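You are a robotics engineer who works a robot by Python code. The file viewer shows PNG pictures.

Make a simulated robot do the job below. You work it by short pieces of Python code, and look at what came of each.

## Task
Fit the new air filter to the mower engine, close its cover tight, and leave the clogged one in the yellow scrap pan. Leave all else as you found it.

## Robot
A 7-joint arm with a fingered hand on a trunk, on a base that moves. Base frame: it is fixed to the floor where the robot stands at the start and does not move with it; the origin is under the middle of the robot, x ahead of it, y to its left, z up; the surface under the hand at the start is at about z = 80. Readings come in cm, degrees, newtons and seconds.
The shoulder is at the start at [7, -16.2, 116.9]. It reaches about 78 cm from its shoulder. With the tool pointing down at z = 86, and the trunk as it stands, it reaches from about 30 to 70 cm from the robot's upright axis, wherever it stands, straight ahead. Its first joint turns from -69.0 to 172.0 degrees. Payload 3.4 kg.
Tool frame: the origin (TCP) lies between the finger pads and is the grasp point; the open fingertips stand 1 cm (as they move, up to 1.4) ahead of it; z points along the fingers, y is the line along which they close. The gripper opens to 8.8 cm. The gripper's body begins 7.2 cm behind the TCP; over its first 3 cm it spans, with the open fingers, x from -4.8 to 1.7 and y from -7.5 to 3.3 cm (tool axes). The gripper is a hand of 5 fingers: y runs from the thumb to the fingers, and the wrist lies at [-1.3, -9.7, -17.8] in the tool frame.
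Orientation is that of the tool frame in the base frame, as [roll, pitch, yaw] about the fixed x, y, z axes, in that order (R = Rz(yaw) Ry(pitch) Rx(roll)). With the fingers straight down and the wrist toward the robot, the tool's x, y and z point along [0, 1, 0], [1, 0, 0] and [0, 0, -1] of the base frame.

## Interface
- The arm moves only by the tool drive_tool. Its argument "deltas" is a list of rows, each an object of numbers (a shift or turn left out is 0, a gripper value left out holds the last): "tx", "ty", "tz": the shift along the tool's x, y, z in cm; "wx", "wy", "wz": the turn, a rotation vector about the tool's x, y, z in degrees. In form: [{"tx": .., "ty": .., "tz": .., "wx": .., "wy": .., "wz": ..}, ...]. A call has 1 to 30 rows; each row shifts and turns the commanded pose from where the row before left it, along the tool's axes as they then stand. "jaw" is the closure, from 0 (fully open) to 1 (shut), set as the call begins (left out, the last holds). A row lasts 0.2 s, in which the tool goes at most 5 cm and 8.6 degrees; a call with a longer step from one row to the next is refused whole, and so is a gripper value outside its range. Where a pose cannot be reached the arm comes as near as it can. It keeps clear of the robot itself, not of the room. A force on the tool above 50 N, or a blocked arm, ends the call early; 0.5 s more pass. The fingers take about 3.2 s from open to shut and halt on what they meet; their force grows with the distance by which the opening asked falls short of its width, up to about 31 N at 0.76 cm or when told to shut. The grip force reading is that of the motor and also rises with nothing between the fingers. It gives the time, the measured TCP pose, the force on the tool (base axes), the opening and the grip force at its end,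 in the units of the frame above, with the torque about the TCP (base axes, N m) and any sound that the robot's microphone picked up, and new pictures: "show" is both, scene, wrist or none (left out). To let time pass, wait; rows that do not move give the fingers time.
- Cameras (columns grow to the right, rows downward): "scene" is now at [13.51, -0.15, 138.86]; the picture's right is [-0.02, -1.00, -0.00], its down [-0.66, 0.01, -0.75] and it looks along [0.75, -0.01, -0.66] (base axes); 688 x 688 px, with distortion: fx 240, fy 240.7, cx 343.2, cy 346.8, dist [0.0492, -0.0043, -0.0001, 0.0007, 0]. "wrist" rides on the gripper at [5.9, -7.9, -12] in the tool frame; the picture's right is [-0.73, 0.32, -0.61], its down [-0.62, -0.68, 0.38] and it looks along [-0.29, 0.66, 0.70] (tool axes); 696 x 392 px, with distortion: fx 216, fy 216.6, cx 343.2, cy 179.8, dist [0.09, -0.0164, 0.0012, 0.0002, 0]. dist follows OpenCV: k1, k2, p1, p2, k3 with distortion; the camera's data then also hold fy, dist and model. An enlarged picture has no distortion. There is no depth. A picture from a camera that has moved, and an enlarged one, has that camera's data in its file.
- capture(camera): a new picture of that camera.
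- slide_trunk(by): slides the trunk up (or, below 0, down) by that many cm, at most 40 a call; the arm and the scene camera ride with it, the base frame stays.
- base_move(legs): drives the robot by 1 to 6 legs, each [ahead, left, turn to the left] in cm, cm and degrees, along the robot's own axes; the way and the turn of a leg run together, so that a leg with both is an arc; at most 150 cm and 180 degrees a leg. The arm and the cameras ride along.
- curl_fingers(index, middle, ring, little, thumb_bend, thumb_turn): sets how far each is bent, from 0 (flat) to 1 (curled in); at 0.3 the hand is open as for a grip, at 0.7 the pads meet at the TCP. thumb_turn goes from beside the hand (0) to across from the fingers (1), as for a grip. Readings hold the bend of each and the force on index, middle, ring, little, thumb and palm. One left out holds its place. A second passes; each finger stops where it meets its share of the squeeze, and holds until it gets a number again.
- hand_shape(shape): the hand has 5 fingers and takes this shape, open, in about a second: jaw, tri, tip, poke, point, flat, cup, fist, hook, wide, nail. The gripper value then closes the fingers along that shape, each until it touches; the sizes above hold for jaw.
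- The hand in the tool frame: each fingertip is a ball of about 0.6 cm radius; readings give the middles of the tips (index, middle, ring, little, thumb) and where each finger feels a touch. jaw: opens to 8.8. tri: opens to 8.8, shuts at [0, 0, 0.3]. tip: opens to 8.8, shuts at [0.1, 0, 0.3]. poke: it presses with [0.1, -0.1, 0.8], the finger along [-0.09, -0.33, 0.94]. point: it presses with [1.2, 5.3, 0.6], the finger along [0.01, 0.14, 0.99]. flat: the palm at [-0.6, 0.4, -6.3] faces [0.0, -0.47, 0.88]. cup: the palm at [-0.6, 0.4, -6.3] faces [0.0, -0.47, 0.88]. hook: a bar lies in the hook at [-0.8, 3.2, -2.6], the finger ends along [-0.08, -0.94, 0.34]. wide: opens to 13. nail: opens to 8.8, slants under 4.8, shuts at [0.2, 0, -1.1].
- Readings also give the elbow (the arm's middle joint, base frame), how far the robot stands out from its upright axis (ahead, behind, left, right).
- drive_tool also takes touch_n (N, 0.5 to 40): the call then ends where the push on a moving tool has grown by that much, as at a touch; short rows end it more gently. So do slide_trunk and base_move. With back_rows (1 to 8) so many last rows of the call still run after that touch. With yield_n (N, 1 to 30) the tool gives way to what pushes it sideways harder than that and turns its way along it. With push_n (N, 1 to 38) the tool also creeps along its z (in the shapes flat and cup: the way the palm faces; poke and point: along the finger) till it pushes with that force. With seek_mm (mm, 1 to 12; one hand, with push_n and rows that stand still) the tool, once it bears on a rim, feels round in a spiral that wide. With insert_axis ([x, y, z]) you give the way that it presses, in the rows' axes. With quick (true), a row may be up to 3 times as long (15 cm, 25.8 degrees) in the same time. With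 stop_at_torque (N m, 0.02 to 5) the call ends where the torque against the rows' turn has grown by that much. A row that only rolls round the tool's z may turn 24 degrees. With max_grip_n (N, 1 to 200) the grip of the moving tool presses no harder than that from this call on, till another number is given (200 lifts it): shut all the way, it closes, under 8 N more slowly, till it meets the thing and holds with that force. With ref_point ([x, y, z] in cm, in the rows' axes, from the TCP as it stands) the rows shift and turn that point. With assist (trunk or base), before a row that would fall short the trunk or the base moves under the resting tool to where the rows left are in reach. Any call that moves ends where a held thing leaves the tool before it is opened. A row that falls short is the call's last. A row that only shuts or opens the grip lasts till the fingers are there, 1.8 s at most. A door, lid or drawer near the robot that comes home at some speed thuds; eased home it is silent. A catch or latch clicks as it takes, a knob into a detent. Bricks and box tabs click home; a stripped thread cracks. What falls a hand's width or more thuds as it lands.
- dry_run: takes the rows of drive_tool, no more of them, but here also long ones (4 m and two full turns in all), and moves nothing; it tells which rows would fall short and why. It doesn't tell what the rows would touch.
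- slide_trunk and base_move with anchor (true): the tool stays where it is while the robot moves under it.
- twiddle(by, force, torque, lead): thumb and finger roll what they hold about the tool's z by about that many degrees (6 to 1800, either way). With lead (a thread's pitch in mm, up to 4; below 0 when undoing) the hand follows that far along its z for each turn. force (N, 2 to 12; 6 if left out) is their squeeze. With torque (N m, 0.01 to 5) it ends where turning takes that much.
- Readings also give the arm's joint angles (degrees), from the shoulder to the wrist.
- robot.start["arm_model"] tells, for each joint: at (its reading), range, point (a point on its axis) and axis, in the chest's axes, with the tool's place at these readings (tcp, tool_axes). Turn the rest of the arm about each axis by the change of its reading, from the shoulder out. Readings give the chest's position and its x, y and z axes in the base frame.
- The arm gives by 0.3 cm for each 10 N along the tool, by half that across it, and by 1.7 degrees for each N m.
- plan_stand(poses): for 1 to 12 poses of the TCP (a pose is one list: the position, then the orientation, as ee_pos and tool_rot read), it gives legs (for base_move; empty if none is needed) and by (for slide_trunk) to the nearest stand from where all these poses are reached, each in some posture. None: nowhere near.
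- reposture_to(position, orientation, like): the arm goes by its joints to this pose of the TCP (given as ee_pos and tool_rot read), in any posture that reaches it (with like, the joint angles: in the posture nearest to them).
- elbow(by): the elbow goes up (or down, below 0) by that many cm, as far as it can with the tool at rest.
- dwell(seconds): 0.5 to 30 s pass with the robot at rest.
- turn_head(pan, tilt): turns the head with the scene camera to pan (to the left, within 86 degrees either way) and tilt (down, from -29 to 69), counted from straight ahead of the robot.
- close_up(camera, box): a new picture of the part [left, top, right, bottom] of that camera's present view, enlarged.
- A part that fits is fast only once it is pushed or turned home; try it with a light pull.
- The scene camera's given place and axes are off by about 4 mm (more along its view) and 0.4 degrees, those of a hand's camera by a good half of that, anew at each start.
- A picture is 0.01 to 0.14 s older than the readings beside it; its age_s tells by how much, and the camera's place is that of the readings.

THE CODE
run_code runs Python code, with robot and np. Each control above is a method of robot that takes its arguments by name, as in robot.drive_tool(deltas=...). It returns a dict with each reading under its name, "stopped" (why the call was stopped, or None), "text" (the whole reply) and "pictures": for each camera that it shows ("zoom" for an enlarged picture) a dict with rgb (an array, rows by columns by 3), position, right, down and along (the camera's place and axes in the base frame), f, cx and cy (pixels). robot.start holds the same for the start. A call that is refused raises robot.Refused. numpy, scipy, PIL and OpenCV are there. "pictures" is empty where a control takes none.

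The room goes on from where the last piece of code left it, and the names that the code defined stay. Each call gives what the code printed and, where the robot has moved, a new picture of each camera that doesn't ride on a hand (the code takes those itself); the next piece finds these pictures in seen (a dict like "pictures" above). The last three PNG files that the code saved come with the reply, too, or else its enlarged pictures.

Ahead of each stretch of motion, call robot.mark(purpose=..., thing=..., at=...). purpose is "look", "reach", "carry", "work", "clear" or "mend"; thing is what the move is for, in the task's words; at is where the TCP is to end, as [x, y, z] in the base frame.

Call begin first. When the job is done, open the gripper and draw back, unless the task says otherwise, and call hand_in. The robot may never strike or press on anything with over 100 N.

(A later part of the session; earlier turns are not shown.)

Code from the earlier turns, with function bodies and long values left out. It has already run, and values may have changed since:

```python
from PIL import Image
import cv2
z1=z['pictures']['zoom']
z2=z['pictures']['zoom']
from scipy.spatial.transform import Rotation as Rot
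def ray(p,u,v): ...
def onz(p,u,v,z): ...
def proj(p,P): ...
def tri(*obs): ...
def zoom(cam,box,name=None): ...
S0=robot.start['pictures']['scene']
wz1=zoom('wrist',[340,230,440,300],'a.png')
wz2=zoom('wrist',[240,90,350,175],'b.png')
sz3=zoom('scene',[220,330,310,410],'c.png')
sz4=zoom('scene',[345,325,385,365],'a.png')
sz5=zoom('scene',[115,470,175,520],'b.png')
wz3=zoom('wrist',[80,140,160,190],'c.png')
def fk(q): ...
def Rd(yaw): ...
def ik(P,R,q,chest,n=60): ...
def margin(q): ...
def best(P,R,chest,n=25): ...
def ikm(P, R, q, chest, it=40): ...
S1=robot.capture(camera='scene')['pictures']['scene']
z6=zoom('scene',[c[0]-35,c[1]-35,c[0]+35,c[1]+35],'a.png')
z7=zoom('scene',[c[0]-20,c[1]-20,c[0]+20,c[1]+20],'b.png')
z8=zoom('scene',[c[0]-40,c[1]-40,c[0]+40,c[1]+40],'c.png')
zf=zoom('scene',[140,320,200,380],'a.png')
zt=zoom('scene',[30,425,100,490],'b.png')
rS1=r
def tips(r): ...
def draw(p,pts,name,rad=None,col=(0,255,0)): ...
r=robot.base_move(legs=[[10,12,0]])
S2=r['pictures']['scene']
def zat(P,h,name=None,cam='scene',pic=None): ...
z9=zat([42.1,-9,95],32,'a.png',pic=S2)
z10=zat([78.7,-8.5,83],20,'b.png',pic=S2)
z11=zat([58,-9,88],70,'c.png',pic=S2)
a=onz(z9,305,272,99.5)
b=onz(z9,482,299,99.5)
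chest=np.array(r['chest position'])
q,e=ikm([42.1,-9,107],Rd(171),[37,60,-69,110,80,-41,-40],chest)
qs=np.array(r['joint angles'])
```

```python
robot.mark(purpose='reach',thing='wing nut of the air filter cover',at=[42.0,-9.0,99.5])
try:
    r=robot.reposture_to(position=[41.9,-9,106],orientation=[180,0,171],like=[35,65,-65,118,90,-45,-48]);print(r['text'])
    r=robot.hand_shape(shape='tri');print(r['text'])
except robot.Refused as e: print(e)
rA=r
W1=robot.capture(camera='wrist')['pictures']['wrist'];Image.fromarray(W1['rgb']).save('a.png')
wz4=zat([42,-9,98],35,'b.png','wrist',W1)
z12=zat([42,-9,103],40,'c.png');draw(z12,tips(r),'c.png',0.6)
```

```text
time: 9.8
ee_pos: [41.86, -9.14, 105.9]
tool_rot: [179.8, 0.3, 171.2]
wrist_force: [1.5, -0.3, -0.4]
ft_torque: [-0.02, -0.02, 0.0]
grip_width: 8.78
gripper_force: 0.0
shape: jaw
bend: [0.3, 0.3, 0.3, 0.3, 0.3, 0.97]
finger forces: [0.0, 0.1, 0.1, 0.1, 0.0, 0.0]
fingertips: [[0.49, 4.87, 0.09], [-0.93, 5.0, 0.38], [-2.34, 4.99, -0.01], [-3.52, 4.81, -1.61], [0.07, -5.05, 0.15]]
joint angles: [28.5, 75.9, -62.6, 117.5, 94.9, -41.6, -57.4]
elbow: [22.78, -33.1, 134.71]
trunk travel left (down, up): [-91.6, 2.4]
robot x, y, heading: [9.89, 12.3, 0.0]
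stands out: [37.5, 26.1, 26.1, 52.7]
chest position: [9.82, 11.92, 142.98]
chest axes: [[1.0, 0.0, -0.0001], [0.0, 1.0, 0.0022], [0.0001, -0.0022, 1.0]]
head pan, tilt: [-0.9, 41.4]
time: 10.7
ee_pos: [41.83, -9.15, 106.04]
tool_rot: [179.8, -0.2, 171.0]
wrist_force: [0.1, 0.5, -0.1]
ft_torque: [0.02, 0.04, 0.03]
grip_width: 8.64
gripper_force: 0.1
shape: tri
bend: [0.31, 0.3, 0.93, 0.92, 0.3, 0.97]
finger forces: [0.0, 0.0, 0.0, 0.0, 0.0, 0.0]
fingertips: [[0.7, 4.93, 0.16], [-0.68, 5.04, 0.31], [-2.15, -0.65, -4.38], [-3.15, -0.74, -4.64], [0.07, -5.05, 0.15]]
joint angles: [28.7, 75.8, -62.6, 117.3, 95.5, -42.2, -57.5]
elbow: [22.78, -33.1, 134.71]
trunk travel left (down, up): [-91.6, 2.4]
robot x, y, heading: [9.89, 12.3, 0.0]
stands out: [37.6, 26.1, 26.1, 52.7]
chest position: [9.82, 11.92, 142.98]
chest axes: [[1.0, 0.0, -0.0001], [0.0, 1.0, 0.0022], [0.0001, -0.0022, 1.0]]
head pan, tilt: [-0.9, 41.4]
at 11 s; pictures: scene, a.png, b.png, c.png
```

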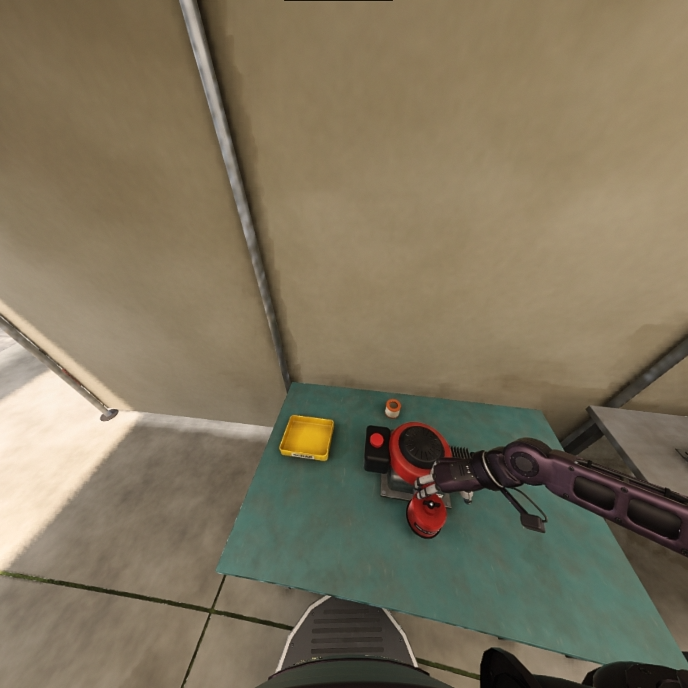

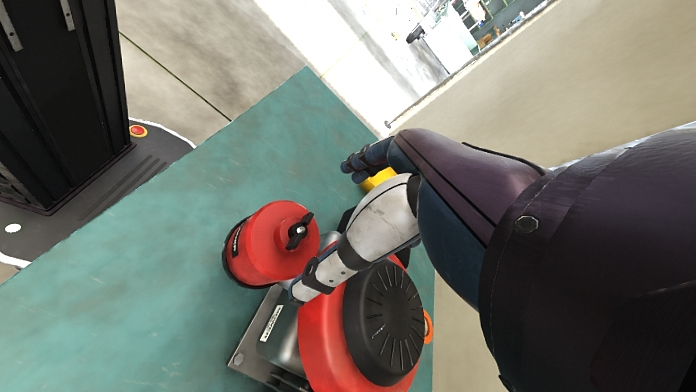

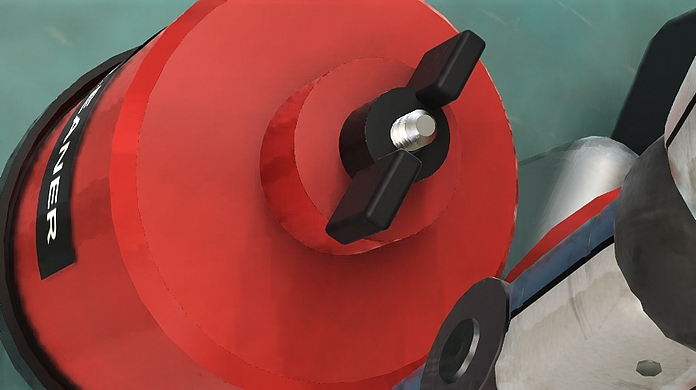

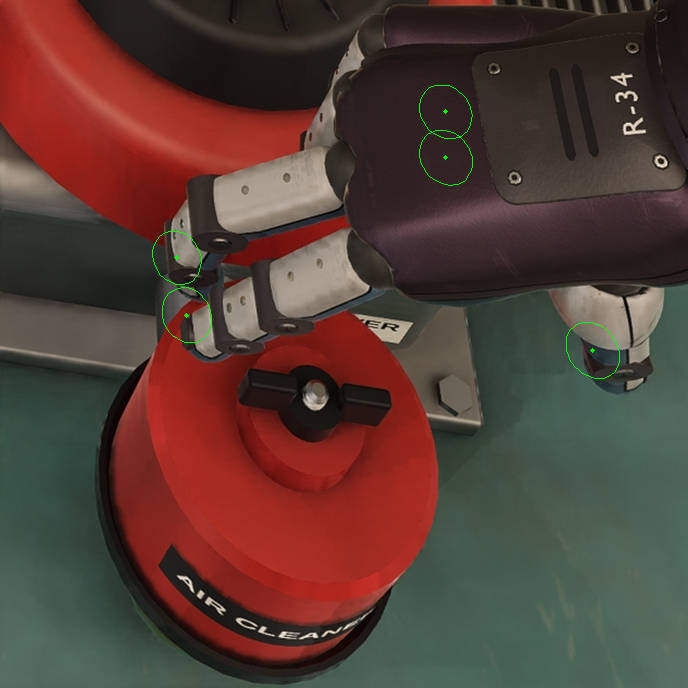

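```python
wz5=zoom('wrist',[200,300,360,390]);wz6=zoom('wrist',[270,50,410,145]);wz7=zoom('wrist',[340,280,480,370]);wz8=zoom('wrist',[320,135,410,190]);wz9=zoom('wrist',[265,255,365,315])
im=np.vstack([np.hstack([wz5['rgb'],wz6['rgb']]),np.hstack([wz7['rgb'],wz4['rgb']])]);Image.fromarray(im).save('a.png')
draw(wz8,tips(r),'b.png',0.6);draw(wz9,tips(r),'c.png',0.6)
print(tri((wz4,425,125),(z12,316,392)),onz(wz4,425,125,99.4))
```

```text
(array([ 41.65,  -8.54, 101.02]), [0.1, 0.1]) [42.41 -7.82 99.4 ]
at 11 s; pictures: a.png, b.png, c.png
```

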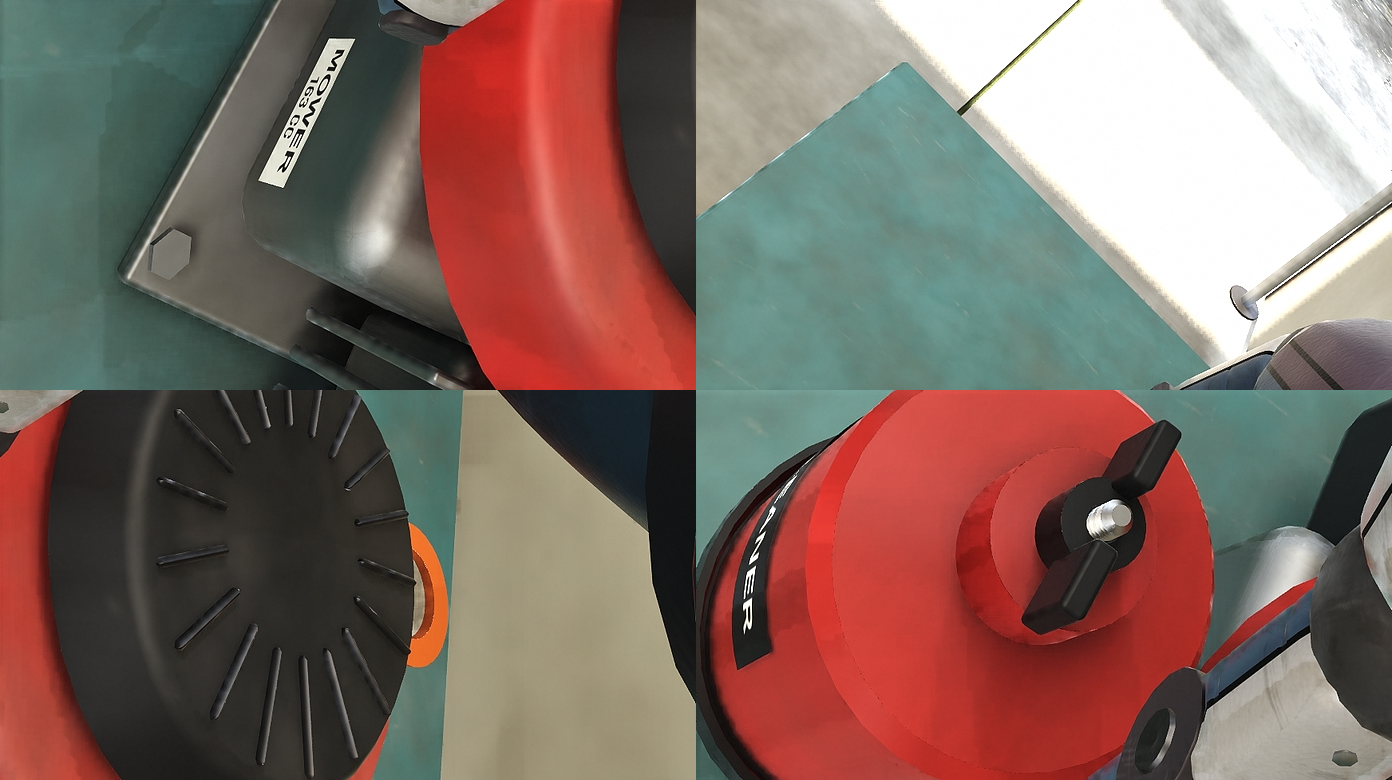

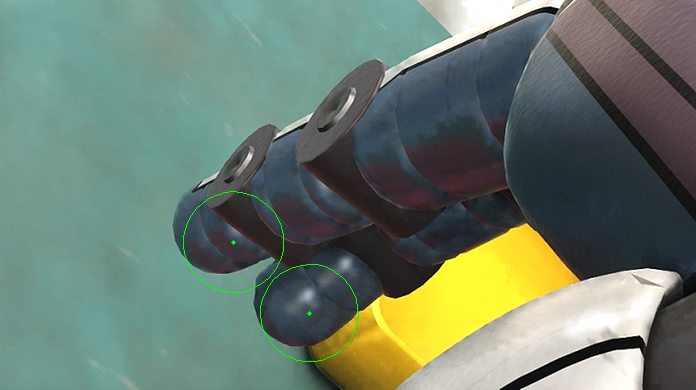

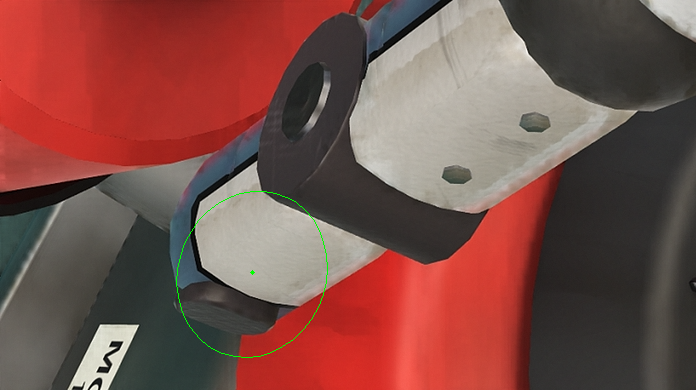

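```python
from scipy.optimize import least_squares
OBS=[]  # cam, frame, pic, u, v, point, sigma(native px)
def ob(cam,fr,p,name,u,v,s=0.35): OBS.append((cam,fr,p,name,u,v,s))
for a in [('s','s0',z2,'stud',365,173),('s','s1',z6,'stud',364,303),('s','s2',z9,'stud',391,291),('s','s3',z12,'stud',317,391),('w','w0',wz1,'stud',376,177),('w','w1',wz4,'stud',425,125),
 ('s','s0',z2,'boltR',603,377),('s','s1',z6,'boltR',611,386),('s','s2',z9,'boltR',557,293),('s','s3',z12,'boltR',456,394),('w','w1',wz5,'boltR',172,254),
 ('s','s0',z2,'boltL',29,306),('s','s1',z6,'boltL',60,306),('s','s2',z11,'boltL',224,525),
 ('s','s0',z2,'mTR',550,283),('s','s1',z6,'mTR',558,307),('s','s2',z9,'mTR',503,204),('s','s3',z12,'mTR',408,320),('w','w1',wz5,'mTR',284,187),
 ('s','s0',z2,'mBR',541,319),('s','s1',z6,'mBR',550,333),('s','s2',z9,'mBR',486,230),('s','s3',z12,'mBR',395,342),('w','w1',wz5,'mBR',258,180),
 ('s','s0',sz3,'lTL',178,435),('s','s1',z8,'lTL',213,488),('w','w0',wz2,'lTL',245,193),
 ('s','s0',sz3,'lBR',380,492),('s','s1',z8,'lBR',395,537),('w','w0',wz2,'lBR',320,304),
 ('s','s0',sz4,'filt',326,240),('s','s1',z7,'filt',361,282),('s','s2',z10,'filt',363,278),
 ('s','s0',sz5,'corner',240,298,0.6),('w','w0',wz3,'corner',267,175,0.6),('w','w1',wz6,'corner',208,63,0.6),('s','s1',S1,'corner',188,526,1.0),('s','s2',S2,'corner',217,570,1.0),
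 ('s','s0',z1,'etop',338,152,0.8),('s','s2',z11,'etop',417,287,0.8),('w','w1',wz7,'etop',294,146,1.0)]: ob(*a)
KN={}
t1=tips(rS1);t2=tips(rA)
for i,uv in zip([0,1,2,3],[(488,374),(432,497),(295,527),(128,527)]): ob('s','s1',zf,'f1%d'%i,*uv,1.5);KN['f1%d'%i]=t1[i]
for i,uv in zip([0,4],[(207,338),(620,367)]): ob('s','s3',z12,'f2%d'%i,*uv,0.6)
ob('w','w1',wz8,'f20',218,229,0.7);ob('w','w1',wz8,'f21',300,301,0.7);ob('w','w1',wz9,'f24',240,250,1.5)
for i in(0,1,4):KN['f2%d'%i]=t2[i]
def camR(p):
    M=np.stack([p['right'],p['down'],p['along']],1);U,_,V=np.linalg.svd(M);return U@V
ZK={'corner':(80,0.4)}
def BA():
    global CAL,PTS
    names=sorted({o[3] for o in OBS});frs=sorted({o[1] for o in OBS})
    X0=[KN[n] if n in KN else tri(*[(o[2],o[4],o[5]) for o in OBS if o[3]==n])[0] for n in names]
    pre=[(camR(o[2]),np.array(o[2]['position']),camR(o[2]).T@ray(o[2],o[4],o[5])[1]) for o in OBS]
    def res(x):
        C={'s':x[:6],'w':x[6:12]};F=x[12:12+6*len(frs)].reshape(-1,6);X=x[12+6*len(frs):].reshape(-1,3);out=[]
        for o,(R,t,d) in zip(OBS,pre):
            c=C[o[0]]+F[frs.index(o[1])]
            v=Rot.from_rotvec(np.radians(c[3:])).as_matrix().T@(R.T@(X[names.index(o[3])]-t)-c[:3])
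            out+=list((v[:2]/v[2]-d[:2]/d[2])*230/o[6])
        out+=list(x[:6]/[.4,.4,.7,.4,.4,.4])+list(x[6:12]/[.25,.25,.4,.25,.25,.25])+list((F/[.04,.04,.04,.07,.07,.07]).ravel())
        for n in KN: out+=list((X[names.index(n)]-KN[n])/0.1)
        for n in ZK: out.append((X[names.index(n)][2]-ZK[n][0])/ZK[n][1])
        return np.array(out)
    s=least_squares(res,np.r_[np.zeros(12+6*len(frs)),np.ravel(X0)],loss='soft_l1',f_scale=2)
    sd=np.sqrt(np.diag(np.linalg.inv(s.jac.T@s.jac)))
    CAL={'s':s.x[:6],'w':s.x[6:12]};PTS=dict(zip(names,s.x[12+6*len(frs):].reshape(-1,3)))
    print(CAL,sd[:12],'rms',np.sqrt(np.mean(s.fun**2)))
    for n,e in zip(names,sd[12+6*len(frs):].reshape(-1,3)):
        if n not in KN: print(n,PTS[n],e)
    print([(o[1],o[3],a.round(1)) for o,a in zip(OBS,s.fun[:2*len(OBS)].reshape(-1,2)) if np.abs(a).max()>1.8])
    print(dict(zip(frs,s.x[12:12+6*len(frs)].reshape(-1,6))))
def cor(p):
    c=CAL['w' if p['rgb'].shape[1]==696 else 's'];R=camR(p);q=dict(p)
    q['position']=np.array(p['position'])+R@c[:3];R2=R@Rot.from_rotvec(np.radians(c[3:])).as_matrix()
    q['right'],q['down'],q['along']=R2.T;return q
BA()
```

```text
{'s': array([-0.24, -0.52, -0.51,  0.33, -0.24,  0.43]), 'w': array([ 0.1 ,  0.12, -0.15, -0.21,  0.05, -0.15])} [0.2  0.14 0.22 0.14 0.17 0.16 0.09 0.1  0.16 0.15 0.15 0.15] rms 2.248744257741169
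boltL [50.62 -0.1  81.71] [0.24 0.11 0.49]
boltR [ 47.44 -18.74  81.92] [0.15 0.12 0.38]
corner [34.98 45.83 79.86] [0.18 0.19 0.26]
etop [ 57.91 -10.95  97.79] [0.29 0.12 0.31]
filt [79.8  -7.91 85.38] [0.46 0.18 0.54]
lBR [61.2  22.32 81.37] [0.29 0.15 0.4 ]
lTL [62.46 30.09 83.55] [0.32 0.18 0.4 ]
mBR [ 48.49 -16.6   83.68] [0.14 0.11 0.33]
mTR [ 48.54 -16.58  85.62] [0.14 0.11 0.31]
stud [ 42.31  -8.31 100.15] [0.07 0.08 0.13]
[('s1', 'f10', array([-18.6,   7. ])), ('s1', 'f11', array([-6.2,  1.3])), ('s1', 'f12', array([ 6.2, -1.1])), ('s1', 'f13', array([17.3, -6.9]))]
{'s0': array([-0.01, -0.01,  0.  ,  0.03, -0.02,  0.  ]), 's1': array([-0.  ,  0.  , -0.  , -0.  , -0.01,  0.01]), 's2': array([ 0., -0., -0., -0.,  0.,  0.]), 's3': array([ 0.  ,  0.  , -0.  , -0.02,  0.02, -0.  ]), 'w0': array([-0.01,  0.01, -0.  , -0.02, -0.02, -0.02]), 'w1': array([ 0.01, -0.01, -0.  ,  0.01,  0.02,  0.01])}
at 11 s; pictures: none, as the robot has not moved
```

```python
for i in range(4): KN['f1%d'%i]=t1[3-i]
BA()
def circ(c,rad,n=120): return np.array([[c[0]+rad*np.cos(t),c[1]+rad*np.sin(t),c[2]] for t in np.linspace(0,2*np.pi,n)])
def over(p,curves,name=None,pts=(),scale=1):
    p=cor(p);im=np.ascontiguousarray(p['rgb']).copy()
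    if scale!=1: im=cv2.resize(im,None,fx=scale,fy=scale,interpolation=cv2.INTER_CUBIC)
    for c in curves: cv2.polylines(im,[(proj(p,c)*scale*8).round().astype(np.int32)],False,(0,255,255),1,cv2.LINE_AA,3)
    for P in pts: cv2.circle(im,tuple(int(round(a*scale)) for a in proj(p,P)[0]),2,(0,255,0),-1)
    if name: Image.fromarray(im).save(name)
    return im
def fitc(obs,x0,xy=None):
    obs=[(cor(p),uv) for p,uv in obs]
    def res(x):
        out=[]
        for p,uvs in obs:
            for uv in uvs: out.append(np.linalg.norm(onz(p,*uv,x[2])[:2]-x[:2])-x[3])
        if xy is not None: out+=list((x[:2]-xy[:2])*3)
        return out
    s=least_squares(res,x0);return s.x,np.abs(s.fun).max().round(3)
ST=PTS['stud']
print('hub top',fitc([(wz4,[(364,135),(375,103),(400,88),(450,135),(440,167),(374,162)])],[*ST,0.8],ST))
print('hub bottom',fitc([(wz4,[(339,145),(346,120),(344,168),(360,107)])],[*ST,0.8],ST))
print('boss top',fitc([(wz4,[(294,150),(308,100),(345,63),(462,160),(440,212),(305,195)])],[*ST,1.5],ST))
print('boss bot',fitc([(wz4,[(260,165),(273,120),(272,212),(300,243),(340,255)])],[*ST,1.5],ST))
print('cover top',fitc([(wz4,[(136,170),(160,80),(215,10),(150,260),(215,350),(512,140)])],[*ST,3.7],ST))
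print('cover chamfer',fitc([(wz4,[(110,175),(135,80),(125,270),(190,365)])],[*ST,4],ST))
print('wings',tri((cor(wz4),475,36),(cor(z9),305,272),(cor(z2),289,157)),tri((cor(wz4),378,221),(cor(z9),482,299),(cor(z2),445,175)))
print('wing bottom', tri((cor(wz4),326,228),(cor(z9),464,333),(cor(z2),437,220)))
```

```text
{'s': array([-0.34, -0.5 , -0.5 ,  0.34, -0.17,  0.43]), 'w': array([ 0.09,  0.11, -0.12, -0.23,  0.06, -0.13])} [0.16 0.12 0.15 0.12 0.16 0.14 0.09 0.1  0.15 0.15 0.15 0.15] rms 0.3205417684185569
boltL [50.62 -0.1  81.72] [0.24 0.11 0.49]
boltR [ 47.41 -18.72  81.97] [0.15 0.12 0.38]
corner [35.02 45.82 79.85] [0.17 0.18 0.26]
etop [ 57.9  -10.94  97.79] [0.29 0.12 0.31]
filt [79.79 -7.94 85.4 ] [0.46 0.18 0.53]
lBR [61.23 22.31 81.35] [0.29 0.14 0.4 ]
lTL [62.5  30.08 83.52] [0.32 0.17 0.4 ]
mBR [ 48.47 -16.58  83.72] [0.14 0.11 0.33]
mTR [ 48.52 -16.57  85.65] [0.14 0.1  0.31]
stud [ 42.31  -8.29 100.14] [0.07 0.08 0.13]
[]
{'s0': array([-0.  , -0.01,  0.  ,  0.03, -0.02, -0.  ]), 's1': array([-0.01,  0.  , -0.  , -0.  , -0.01,  0.02]), 's2': array([ 0., -0., -0., -0.,  0.,  0.]), 's3': array([ 0.01,  0.  , -0.  , -0.02,  0.02, -0.  ]), 'w0': array([-0.01,  0.01,  0.  , -0.02, -0.02, -0.02]), 'w1': array([ 0.01, -0.01, -0.  ,  0.  ,  0.02,  0.01])}
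hub top (array([42.32, -8.29, 99.5 ,  0.79]), np.float64(0.024))
hub bottom (array([42.31, -8.29, 98.45,  0.76]), np.float64(0.007))
boss top (array([42.32, -8.29, 98.51,  1.58]), np.float64(0.049))
boss bot (array([42.32, -8.29, 96.98,  1.57]), np.float64(0.035))
cover top (array([42.32, -8.3 , 96.98,  3.67]), np.float64(0.077))
cover chamfer (array([42.32, -8.29, 96.2 ,  3.87]), np.float64(0.077))
wings (array([ 42.65,  -6.47, 100.24]), [0.06, 0.03, 0.04]) (array([ 42.02, -10.14, 100.35]), [0.02, 0.04, 0.03])
wing bottom (array([ 41.8 , -10.08,  98.83]), [0.03, 0.05, 0.06])
at 11 s; pictures: none, as the robot has not moved
```

```python
from scipy.spatial.transform import Slerp
ST=np.array([42.32,-8.29,100.14])
def Rm(r): return Rot.from_euler('xyz',r['tool_rot'],degrees=True).as_matrix()
def brief(r):
    keys=['time','ee_pos','tool_rot','wrist_force','ft_torque','grip_width','gripper_force','finger forces','joint angles']
    skip=set(keys+['stopped','text','pictures','shape','bend','fingertips','elbow','trunk travel left (down, up)','robot x, y, heading','stands out','chest position','chest axes','head pan, tilt'])
    print('STOP:',r['stopped'],'|',' '.join('%s=%s'%(k,np.array(r[k]).round(2).tolist()) for k in keys),'tips',[list(np.round(r['fingertips'][i],2).tolist()) for i in(0,1,4)],'chest',np.array(r['chest position']),{k:v for k,v in r.items() if k not in skip})
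def rows_for(poses,P,R):
    rows=[]
    for P2,R2 in poses:
        t=R.T@(np.array(P2)-P);w=Rot.from_matrix(R.T@R2).as_rotvec(degrees=True)
        rows.append(dict(zip(['tx','ty','tz','wx','wy','wz'],[float(a) for a in np.r_[t,w]])));P=np.array(P2,float);R=R2
    return rows
def path(wps,P,R):
    # wps: (pos, yaw or matrix, cm per row[, deg per row])
    out=[]
    for w in wps:
        P2=np.array(w[0],float);R2=Rd(w[1]) if np.isscalar(w[1]) else w[1];da=w[3] if len(w)>3 else 8
        a=Rot.from_matrix(R.T@R2).as_rotvec()
        n=max(1,int(np.ceil(max(np.linalg.norm(P2-P)/w[2],np.degrees(np.linalg.norm(a))/da)-1e-6)))
        out+=[(P+(P2-P)*k/n,R@Rot.from_rotvec(a*k/n).as_matrix()) for k in range(1,n+1)];P,R=P2,R2
    return out
def plan(wps): 
    P=np.array(r['ee_pos'],float);return rows_for(path(wps,P,Rm(r)),P,Rm(r))
def drive(rows,**k):
    global r
    r=robot.drive_tool(deltas=rows,**k);brief(r);return r
def go(wps,hold=0,**k): return drive(plan(wps)+[{'tz':0}]*hold,**k)
def look(P,hw=45,hs=25):
    global LW,LS
    LW=zat(P,hw,'a.png','wrist');LS=zat(P,hs,'b.png')
go([([ST[0],ST[1],102.5],171,1.5),([ST[0],ST[1],100.35],171,0.6)],jaw=0.36)
look([ST[0],ST[1],99.5])
```

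```text
STOP: None | time=13.1 ee_pos=[42.5, -8.14, 100.24] tool_rot=[-179.8, 0.3, 171.0] wrist_force=[0.3, -0.1, 0.7] ft_torque=[0.0, 0.02, -0.02] grip_width=5.7 gripper_force=0.0 finger forces=[0.0, 0.1, 0.0, 0.0, 0.0, 0.1] joint angles=[25.5, 68.2, -64.8, 108.8, 91.2, -39.0, -60.6] tips [[0.74, 3.39, 0.3], [-0.66, 3.36, 0.34], [0.0, -3.55, 0.37]] chest [  9.83  11.92 142.98] {"joints allow a turn about the tool's z of": [20.0, -190.0]}
at 13 s; pictures: scene, a.png, b.png
```

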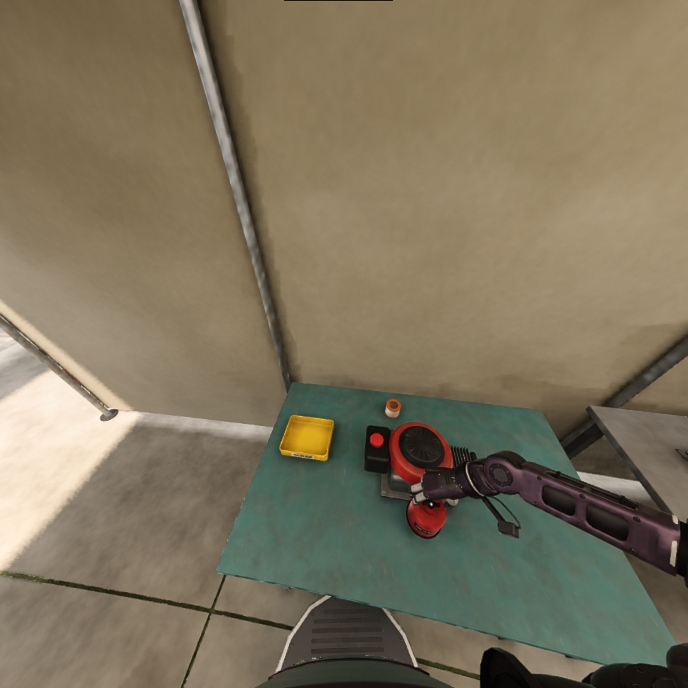

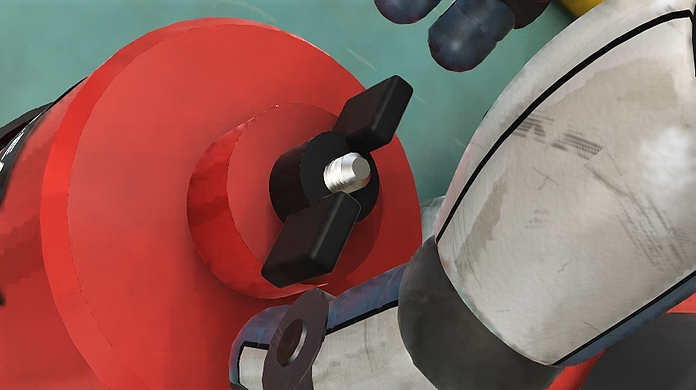

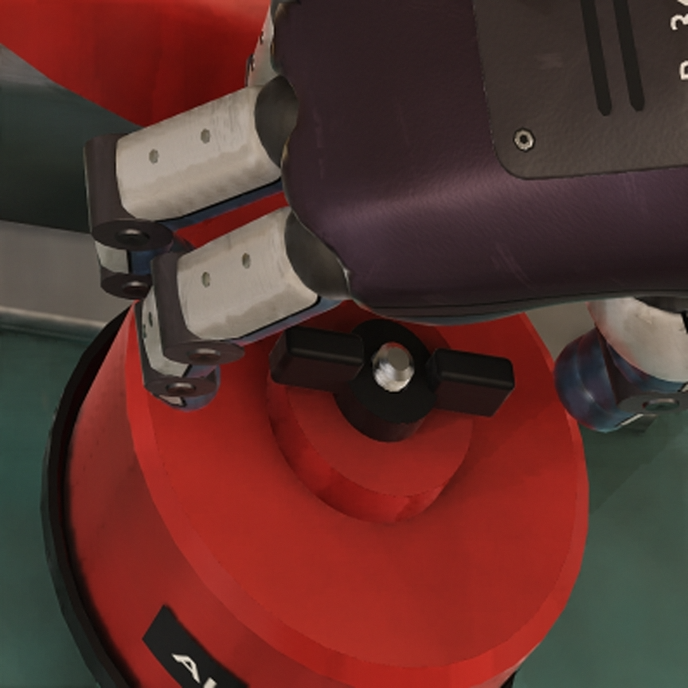

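```python
print(r['text'])
wz10,z13=LW,LS
ob('w','w2',wz10,'stud',360,167);ob('s','s4',z13,'stud',396,362)
t3=tips(r)
ob('s','s4',z13,'f30',183,372,0.6);ob('s','s4',z13,'f34',600,380,0.6);ob('w','w2',wz10,'f31',459,42,0.7)
for i in(0,1,4):KN['f3%d'%i]=t3[i]
BA()
def intool(P,r_=None):
    r_=r_ or r;return Rm(r_).T@(np.array(P)-np.array(r_['ee_pos']))
print('stud in tool',intool(onz(cor(wz10),360,167,ST[2])))
for sgn in(1,-1):
    d=robot.dry_run(deltas=[{'wz':sgn*10}]*24);print(sgn,d['text'])
```

```text
time: 13.1
ee_pos: [42.5, -8.14, 100.24]
tool_rot: [-179.8, 0.3, 171.0]
wrist_force: [0.3, -0.1, 0.7]
ft_torque: [0.0, 0.02, -0.02]
grip_width: 5.7
gripper_force: 0.0
shape: tri
bend: [0.44, 0.45, 0.95, 0.96, 0.44, 0.99]
finger forces: [0.0, 0.1, 0.0, 0.0, 0.0, 0.1]
fingertips: [[0.74, 3.39, 0.3], [-0.66, 3.36, 0.34], [-2.02, -0.64, -4.61], [-3.08, -0.69, -5.18], [0.0, -3.55, 0.37]]
joint angles: [25.5, 68.2, -64.8, 108.8, 91.2, -39.0, -60.6]
elbow: [23.82, -31.74, 130.99]
joints allow a turn about the tool's z of: [20.0, -190.0]
trunk travel left (down, up): [-91.6, 2.4]
robot x, y, heading: [9.89, 12.3, 0.0]
stands out: [38.1, 26.1, 26.1, 51.2]
chest position: [9.83, 11.92, 142.98]
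chest axes: [[1.0, 0.0, -0.0001], [0.0, 1.0, 0.0021], [0.0001, -0.0021, 1.0]]
head pan, tilt: [-0.9, 41.4]
{'s': array([-0.32, -0.5 , -0.5 ,  0.32, -0.18,  0.44]), 'w': array([ 0.08,  0.19, -0.1 , -0.18,  0.02, -0.1 ])} [0.16 0.12 0.14 0.12 0.16 0.14 0.08 0.09 0.14 0.14 0.14 0.14] rms 0.33038961684447105
boltL [50.59 -0.09 81.67] [0.24 0.1  0.49]
boltR [ 47.38 -18.71  81.93] [0.14 0.11 0.37]
corner [34.97 45.82 79.87] [0.16 0.18 0.25]
etop [ 57.89 -10.94  97.73] [0.29 0.12 0.3 ]
filt [79.78 -7.92 85.33] [0.46 0.17 0.53]
lBR [61.21 22.33 81.31] [0.29 0.14 0.39]
lTL [62.48 30.11 83.48] [0.32 0.17 0.4 ]
mBR [ 48.45 -16.57  83.68] [0.14 0.09 0.32]
mTR [ 48.49 -16.56  85.61] [0.14 0.09 0.3 ]
stud [ 42.3   -8.28 100.08] [0.06 0.06 0.11]
[]
{'s0': array([-0.01, -0.  ,  0.  ,  0.03, -0.02,  0.  ]), 's1': array([-0.01,  0.  , -0.  , -0.  , -0.01,  0.02]), 's2': array([ 0., -0., -0., -0., -0.,  0.]), 's3': array([ 0.01,  0.  , -0.  , -0.01,  0.02, -0.  ]), 's4': array([ 0.  , -0.  , -0.  ,  0.  ,  0.01, -0.  ]), 'w0': array([-0.01,  0.01,  0.  , -0.02, -0.02, -0.03]), 'w1': array([ 0.  , -0.04,  0.  ,  0.03,  0.02,  0.02]), 'w2': array([ 0.01,  0.03, -0.  , -0.03,  0.  , -0.  ])}
stud in tool [ 0.24 -0.18  0.1 ]
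1 would fall short: row 14, 15, 16, 17, 18, 19, 20, 21, 22, 23, 24 (row 14: the arm would meet the robot's body; short by 0.0 cm and 5.0 degrees; another posture of the arm reaches the last pose; with assist the robot looks for a place from which the rows are in reach)
fingertips at the last pose, as now bent (base frame): [[39.5, -10.0, 100.0], [39.0, -8.7, 100.0], [42.2, -6.0, 104.9], [41.9, -5.0, 105.5], [45.7, -6.9, 100.0]]
-1 would fall short: row 21, 22, 23, 24 (row 21: joint 3, 6 at its end (1 is at the shoulder); short by 0.2 cm and 11.0 degrees; another posture of the arm reaches the last pose; with assist the robot looks for a place from which the rows are in reach)
fingertips at the last pose, as now bent (base frame): [[45.5, -9.8, 100.0], [44.6, -10.8, 100.0], [40.6, -9.4, 104.9], [39.9, -10.1, 105.5], [39.7, -6.0, 100.0]]
at 13 s; pictures: scene
```

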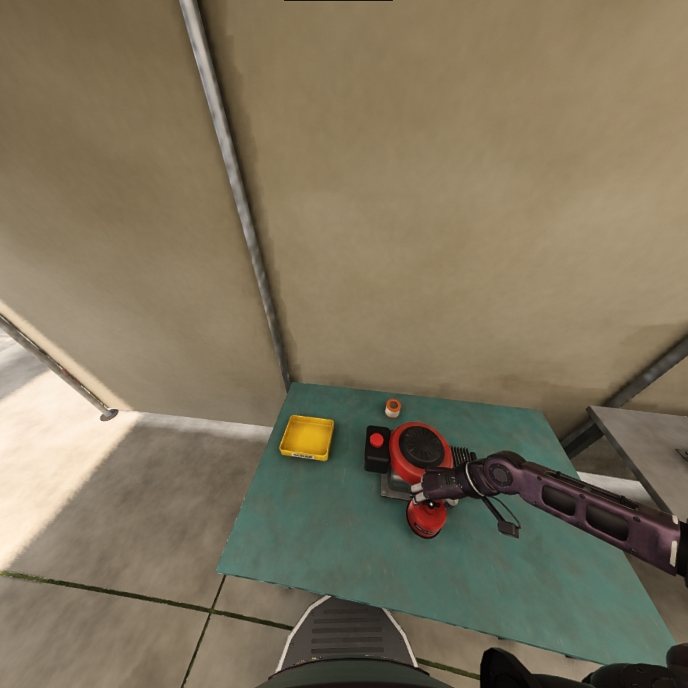

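```python
ST=np.array([42.3,-8.28,100.1])
D=Rd(171)@Rm(rA).T
CP=np.array([41.9,-9,106])+D@(np.array([42.32,-8.29,100.35])-rA['ee_pos']);CR=D@Rd(171);print(CP)
def plan(wps): return rows_for(path(wps,CP,CR),CP,CR)
def drive(rows,**k):
    global r,CP,CR
    r=robot.drive_tool(deltas=rows,**k)
    for w in rows:
        CP=CP+CR@np.array([w.get(a,0) for a in('tx','ty','tz')]);CR=CR@Rot.from_rotvec([w.get(a,0) for a in('wx','wy','wz')],degrees=True).as_matrix()
    if r['stopped'] or 'push_n' in k or 'yield_n' in k: CP=np.array(r['ee_pos'],float);CR=Rm(r)
    brief(r);print('   cmd',CP,Rot.from_matrix(CR).as_euler('xyz',degrees=True));return r
go([([ST[0]-0.03,ST[1],99.92],171,0.25)],hold=5,jaw=0.75,max_grip_n=20)
look([ST[0],ST[1],99.5])
print(r['text'])
```

```text
[ 42.41  -8.16 100.31]
STOP: None | time=15.0 ee_pos=[42.36, -8.63, 99.84] tool_rot=[-179.7, 0.4, 171.1] wrist_force=[-0.2, -6.7, 1.8] ft_torque=[-0.01, 0.0, 0.0] grip_width=1.93 gripper_force=5.0 finger forces=[3.4, 3.2, 0.1, 0.0, 9.8, 0.0] joint angles=[25.1, 68.1, -64.9, 108.2, 91.4, -38.7, -61.3] tips [[0.67, 1.06, 0.36], [-0.76, 1.08, 0.16], [0.0, -2.08, 0.24]] chest [  9.77  11.69 142.93] {'mean force': [-0.25, -5.26, 0.34], 'touch': [[0.35, 1.02, 0.43], [-0.34, 1.38, 0.14], None, None, [-0.03, -1.71, 0.18]], "joints allow a turn about the tool's z of": [20.0, -190.0]}
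   cmd [42.27 -8.28 99.92] [180.   0. 171.]
time: 15.0
ee_pos: [42.36, -8.63, 99.84]
tool_rot: [-179.7, 0.4, 171.1]
wrist_force: [-0.2, -6.7, 1.8]
mean force: [-0.25, -5.26, 0.34]
ft_torque: [-0.01, 0.0, 0.0]
grip_width: 1.93
gripper_force: 5.0
shape: tri
bend: [0.66, 0.67, 1.0, 1.0, 0.56, 1.0]
finger forces: [3.4, 3.2, 0.1, 0.0, 9.8, 0.0]
fingertips: [[0.67, 1.06, 0.36], [-0.76, 1.08, 0.16], [-2.01, -0.59, -5.34], [-3.01, -0.61, -5.81], [0.0, -2.08, 0.24]]
touch: [[0.35, 1.02, 0.43], [-0.34, 1.38, 0.14], -, -, [-0.03, -1.71, 0.18]]
joint angles: [25.1, 68.1, -64.9, 108.2, 91.4, -38.7, -61.3]
elbow: [23.77, -31.54, 130.75]
joints allow a turn about the tool's z of: [20.0, -190.0]
trunk travel left (down, up): [-91.6, 2.4]
robot x, y, heading: [9.89, 12.3, 0.0]
stands out: [38.0, 26.1, 26.1, 51.3]
chest position: [9.77, 11.69, 142.93]
chest axes: [[1.0, 0.0, 0.0001], [0.0, 1.0, 0.0035], [-0.0001, -0.0035, 1.0]]
head pan, tilt: [-0.9, 41.4]
at 15 s; pictures: scene, a.png, b.png
```

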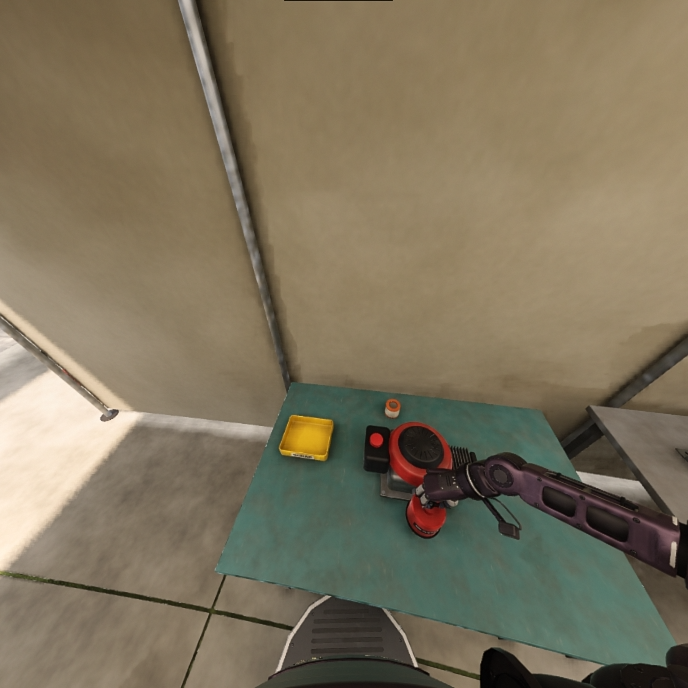

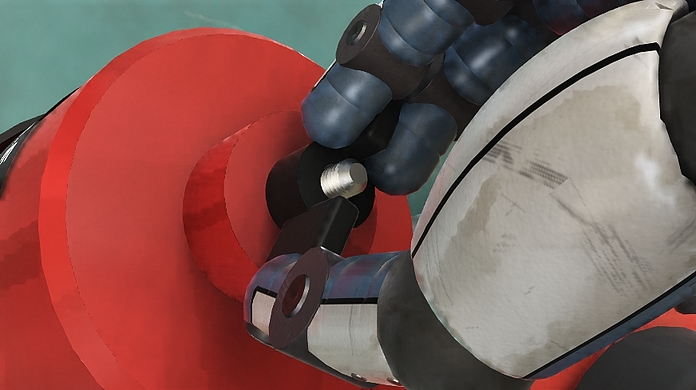

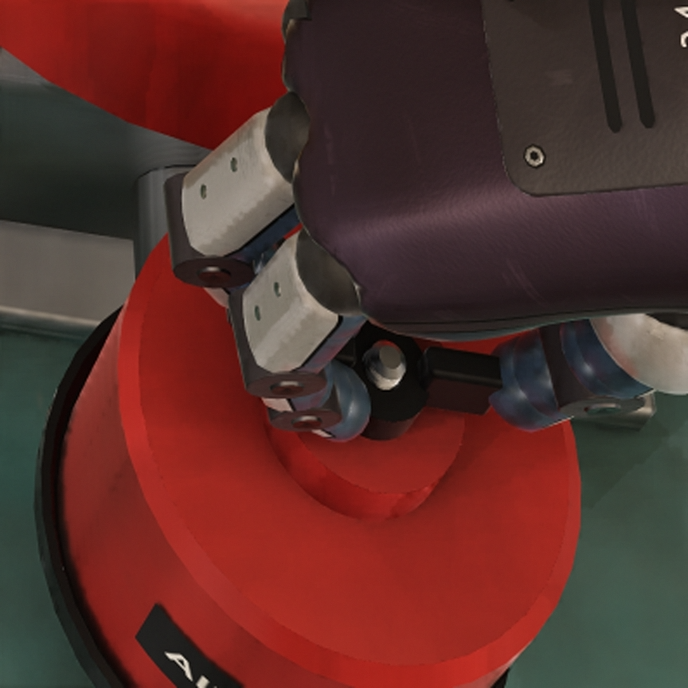

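```python
robot.mark(purpose='work',thing='wing nut of the air filter cover',at=[42.3,-8.3,100.0])
drive([{'wz':-5}]*6,stop_at_torque=0.8)
print(r['text'])
look([ST[0],ST[1],99.5])
```

```text
STOP: None | time=16.8 ee_pos=[42.4, -8.53, 99.99] tool_rot=[-179.9, 0.1, -159.4] wrist_force=[2.9, -3.6, 0.8] ft_torque=[-0.01, 0.02, -0.07] grip_width=2.27 gripper_force=3.8 finger forces=[0.9, 2.2, 0.0, 0.0, 3.6, 0.0] joint angles=[31.8, 61.0, -65.0, 99.7, 98.8, -61.7, -89.6] tips [[0.7, 1.14, 0.18], [-0.86, 1.17, 0.17], [0.11, -2.16, 0.33]] chest [  9.9   11.76 142.97] {'touch': [[0.25, 1.17, 0.24], [-0.22, 1.83, -0.05], None, None, [0.1, -1.8, 0.22]], "joints allow a turn about the tool's z of": [50.0, -160.0]}
   cmd [42.27 -8.28 99.92] [ 180.    0. -159.]
time: 16.8
ee_pos: [42.4, -8.53, 99.99]
tool_rot: [-179.9, 0.1, -159.4]
wrist_force: [2.9, -3.6, 0.8]
ft_torque: [-0.01, 0.02, -0.07]
grip_width: 2.27
gripper_force: 3.8
shape: tri
bend: [0.65, 0.65, 0.99, 1.0, 0.56, 1.0]
finger forces: [0.9, 2.2, 0.0, 0.0, 3.6, 0.0]
fingertips: [[0.7, 1.14, 0.18], [-0.86, 1.17, 0.17], [-2.12, -0.49, -5.23], [-3.02, -0.66, -5.5], [0.11, -2.16, 0.33]]
touch: [[0.25, 1.17, 0.24], [-0.22, 1.83, -0.05], -, -, [0.1, -1.8, 0.22]]
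joint angles: [31.8, 61.0, -65.0, 99.7, 98.8, -61.7, -89.6]
elbow: [27.0, -29.72, 129.06]
joints allow a turn about the tool's z of: [50.0, -160.0]
trunk travel left (down, up): [-91.6, 2.4]
robot x, y, heading: [9.89, 12.3, 0.0]
stands out: [42.2, 26.1, 26.1, 49.4]
chest position: [9.9, 11.76, 142.97]
chest axes: [[1.0, 0.0001, -0.0009], [-0.0001, 1.0, 0.0029], [0.0009, -0.0029, 1.0]]
head pan, tilt: [-0.9, 41.4]
at 17 s; pictures: scene, a.png, b.png
```

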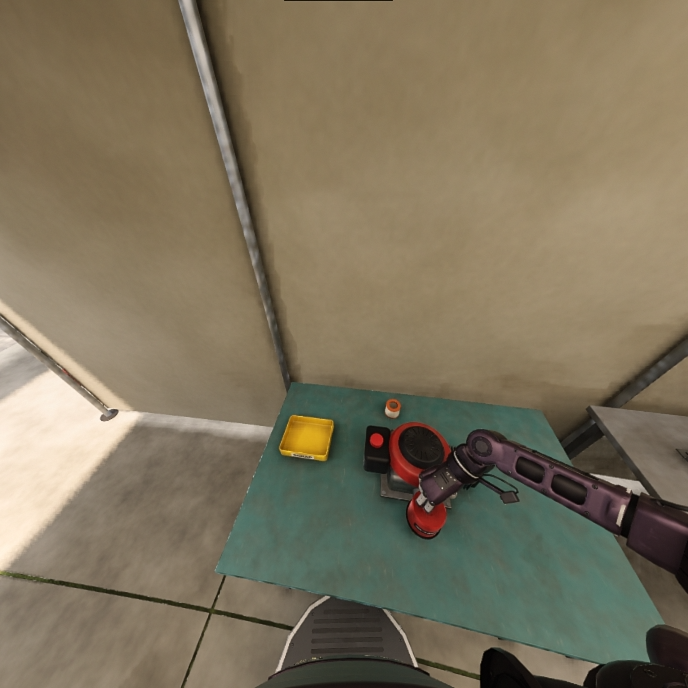

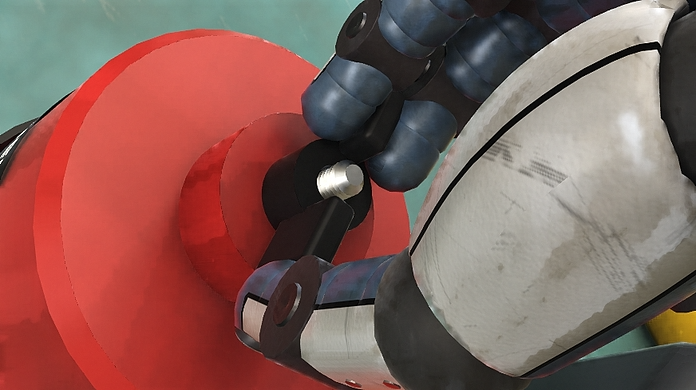

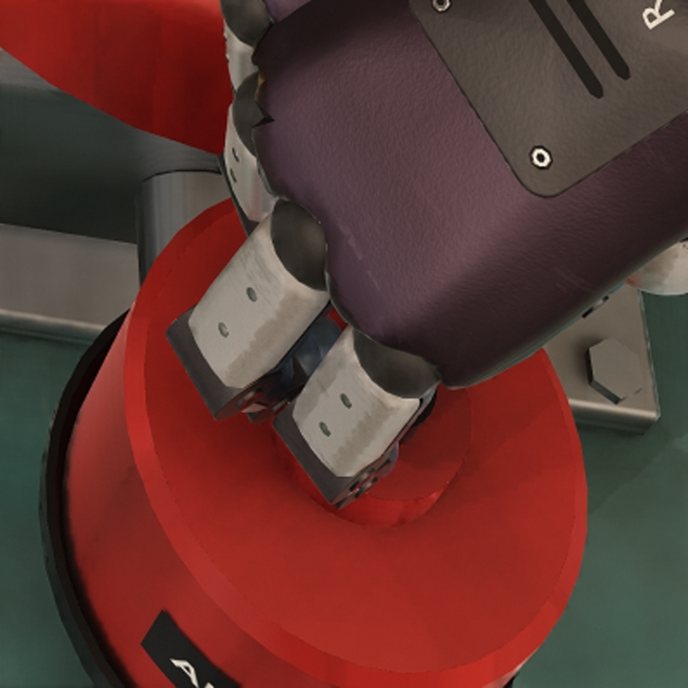

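```python
drive([{'wz':-10,'tz':-0.005}]*10) if False else drive([{'wz':-10}]*10,stop_at_torque=0.6)
look([ST[0],ST[1],99.5]);wz11=LW
```

```text
STOP: None | time=19.3 ee_pos=[42.52, -8.3, 99.77] tool_rot=[-179.9, -0.1, -59.1] wrist_force=[1.7, 2.4, 0.6] ft_torque=[-0.03, -0.01, 0.01] grip_width=2.06 gripper_force=1.3 finger forces=[1.1, 2.1, 0.1, 0.0, 3.0, 0.0] joint angles=[80.0, 33.7, -130.7, 98.7, 95.8, -76.1, -147.6] tips [[0.62, 1.35, 0.37], [-0.74, 1.25, 0.3], [0.11, -2.16, 0.33]] chest [  9.88  12.16 142.89] {'touch': [[0.28, 1.28, 0.44], [-0.35, 1.84, -0.11], None, None, [0.13, -1.71, 0.31]], "joints allow a turn about the tool's z of": [140.0, -60.0]}
   cmd [42.27 -8.28 99.92] [180.   0. -59.]
at 19 s; pictures: scene, a.png, b.png
```

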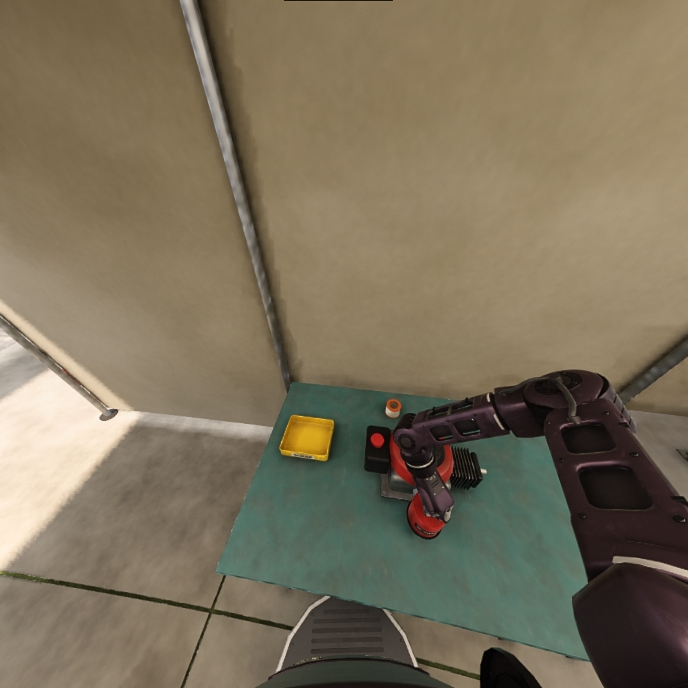

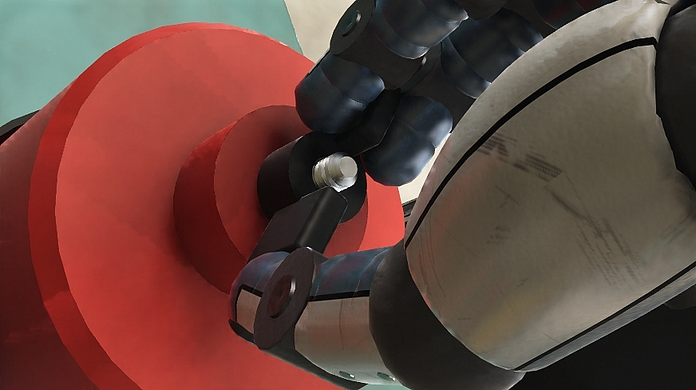

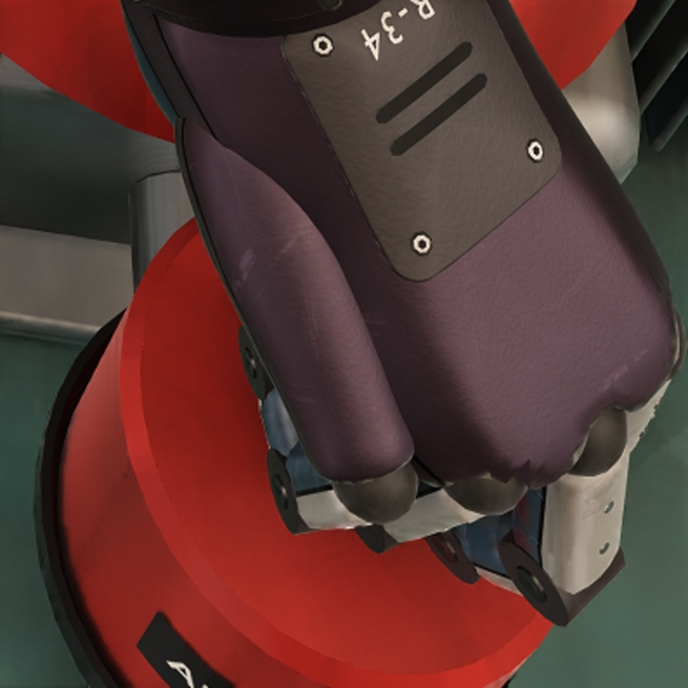

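```python
d=robot.dry_run(deltas=[{'wz':22.5}]*8+[{'wz':-18}]*10);print(d['text'])
def hubz(p,stud,pts,rad):
    p=cor(p);c=onz(p,*stud,ST[2])
    return c,least_squares(lambda z:[np.linalg.norm(onz(p,*uv,z[0])[:2]-c[:2])-rad for uv in pts],[99]).x
print(hubz(wz10,(360,167),[(269,186)],0.77),hubz(wz10,(360,167),[(228,190)],1.58))
print(hubz(wz11,(346,167),[(258,186)],0.77),hubz(wz11,(346,167),[(214,190)],1.58))
z=zat([ST[0],ST[1],99.5],22,None,'wrist')
Image.fromarray((255*(z['rgb']/255.)**0.55).astype(np.uint8)).resize((1392,780)).save('a.png')
```

```text
every row is in reach
fingertips at the last pose, as now bent (base frame): [[41.5, -9.6, 99.5], [40.7, -8.3, 99.7], [41.6, -6.2, 105.1], [41.2, -5.3, 105.5], [44.2, -7.2, 99.6]]
(array([ 42.26,  -8.25, 100.1 ]), array([98.5])) (array([ 42.26,  -8.25, 100.1 ]), array([98.56]))
(array([ 42.54,  -8.48, 100.1 ]), array([98.64])) (array([ 42.54,  -8.48, 100.1 ]), array([98.6]))
at 19 s; pictures: scene, a.png
```

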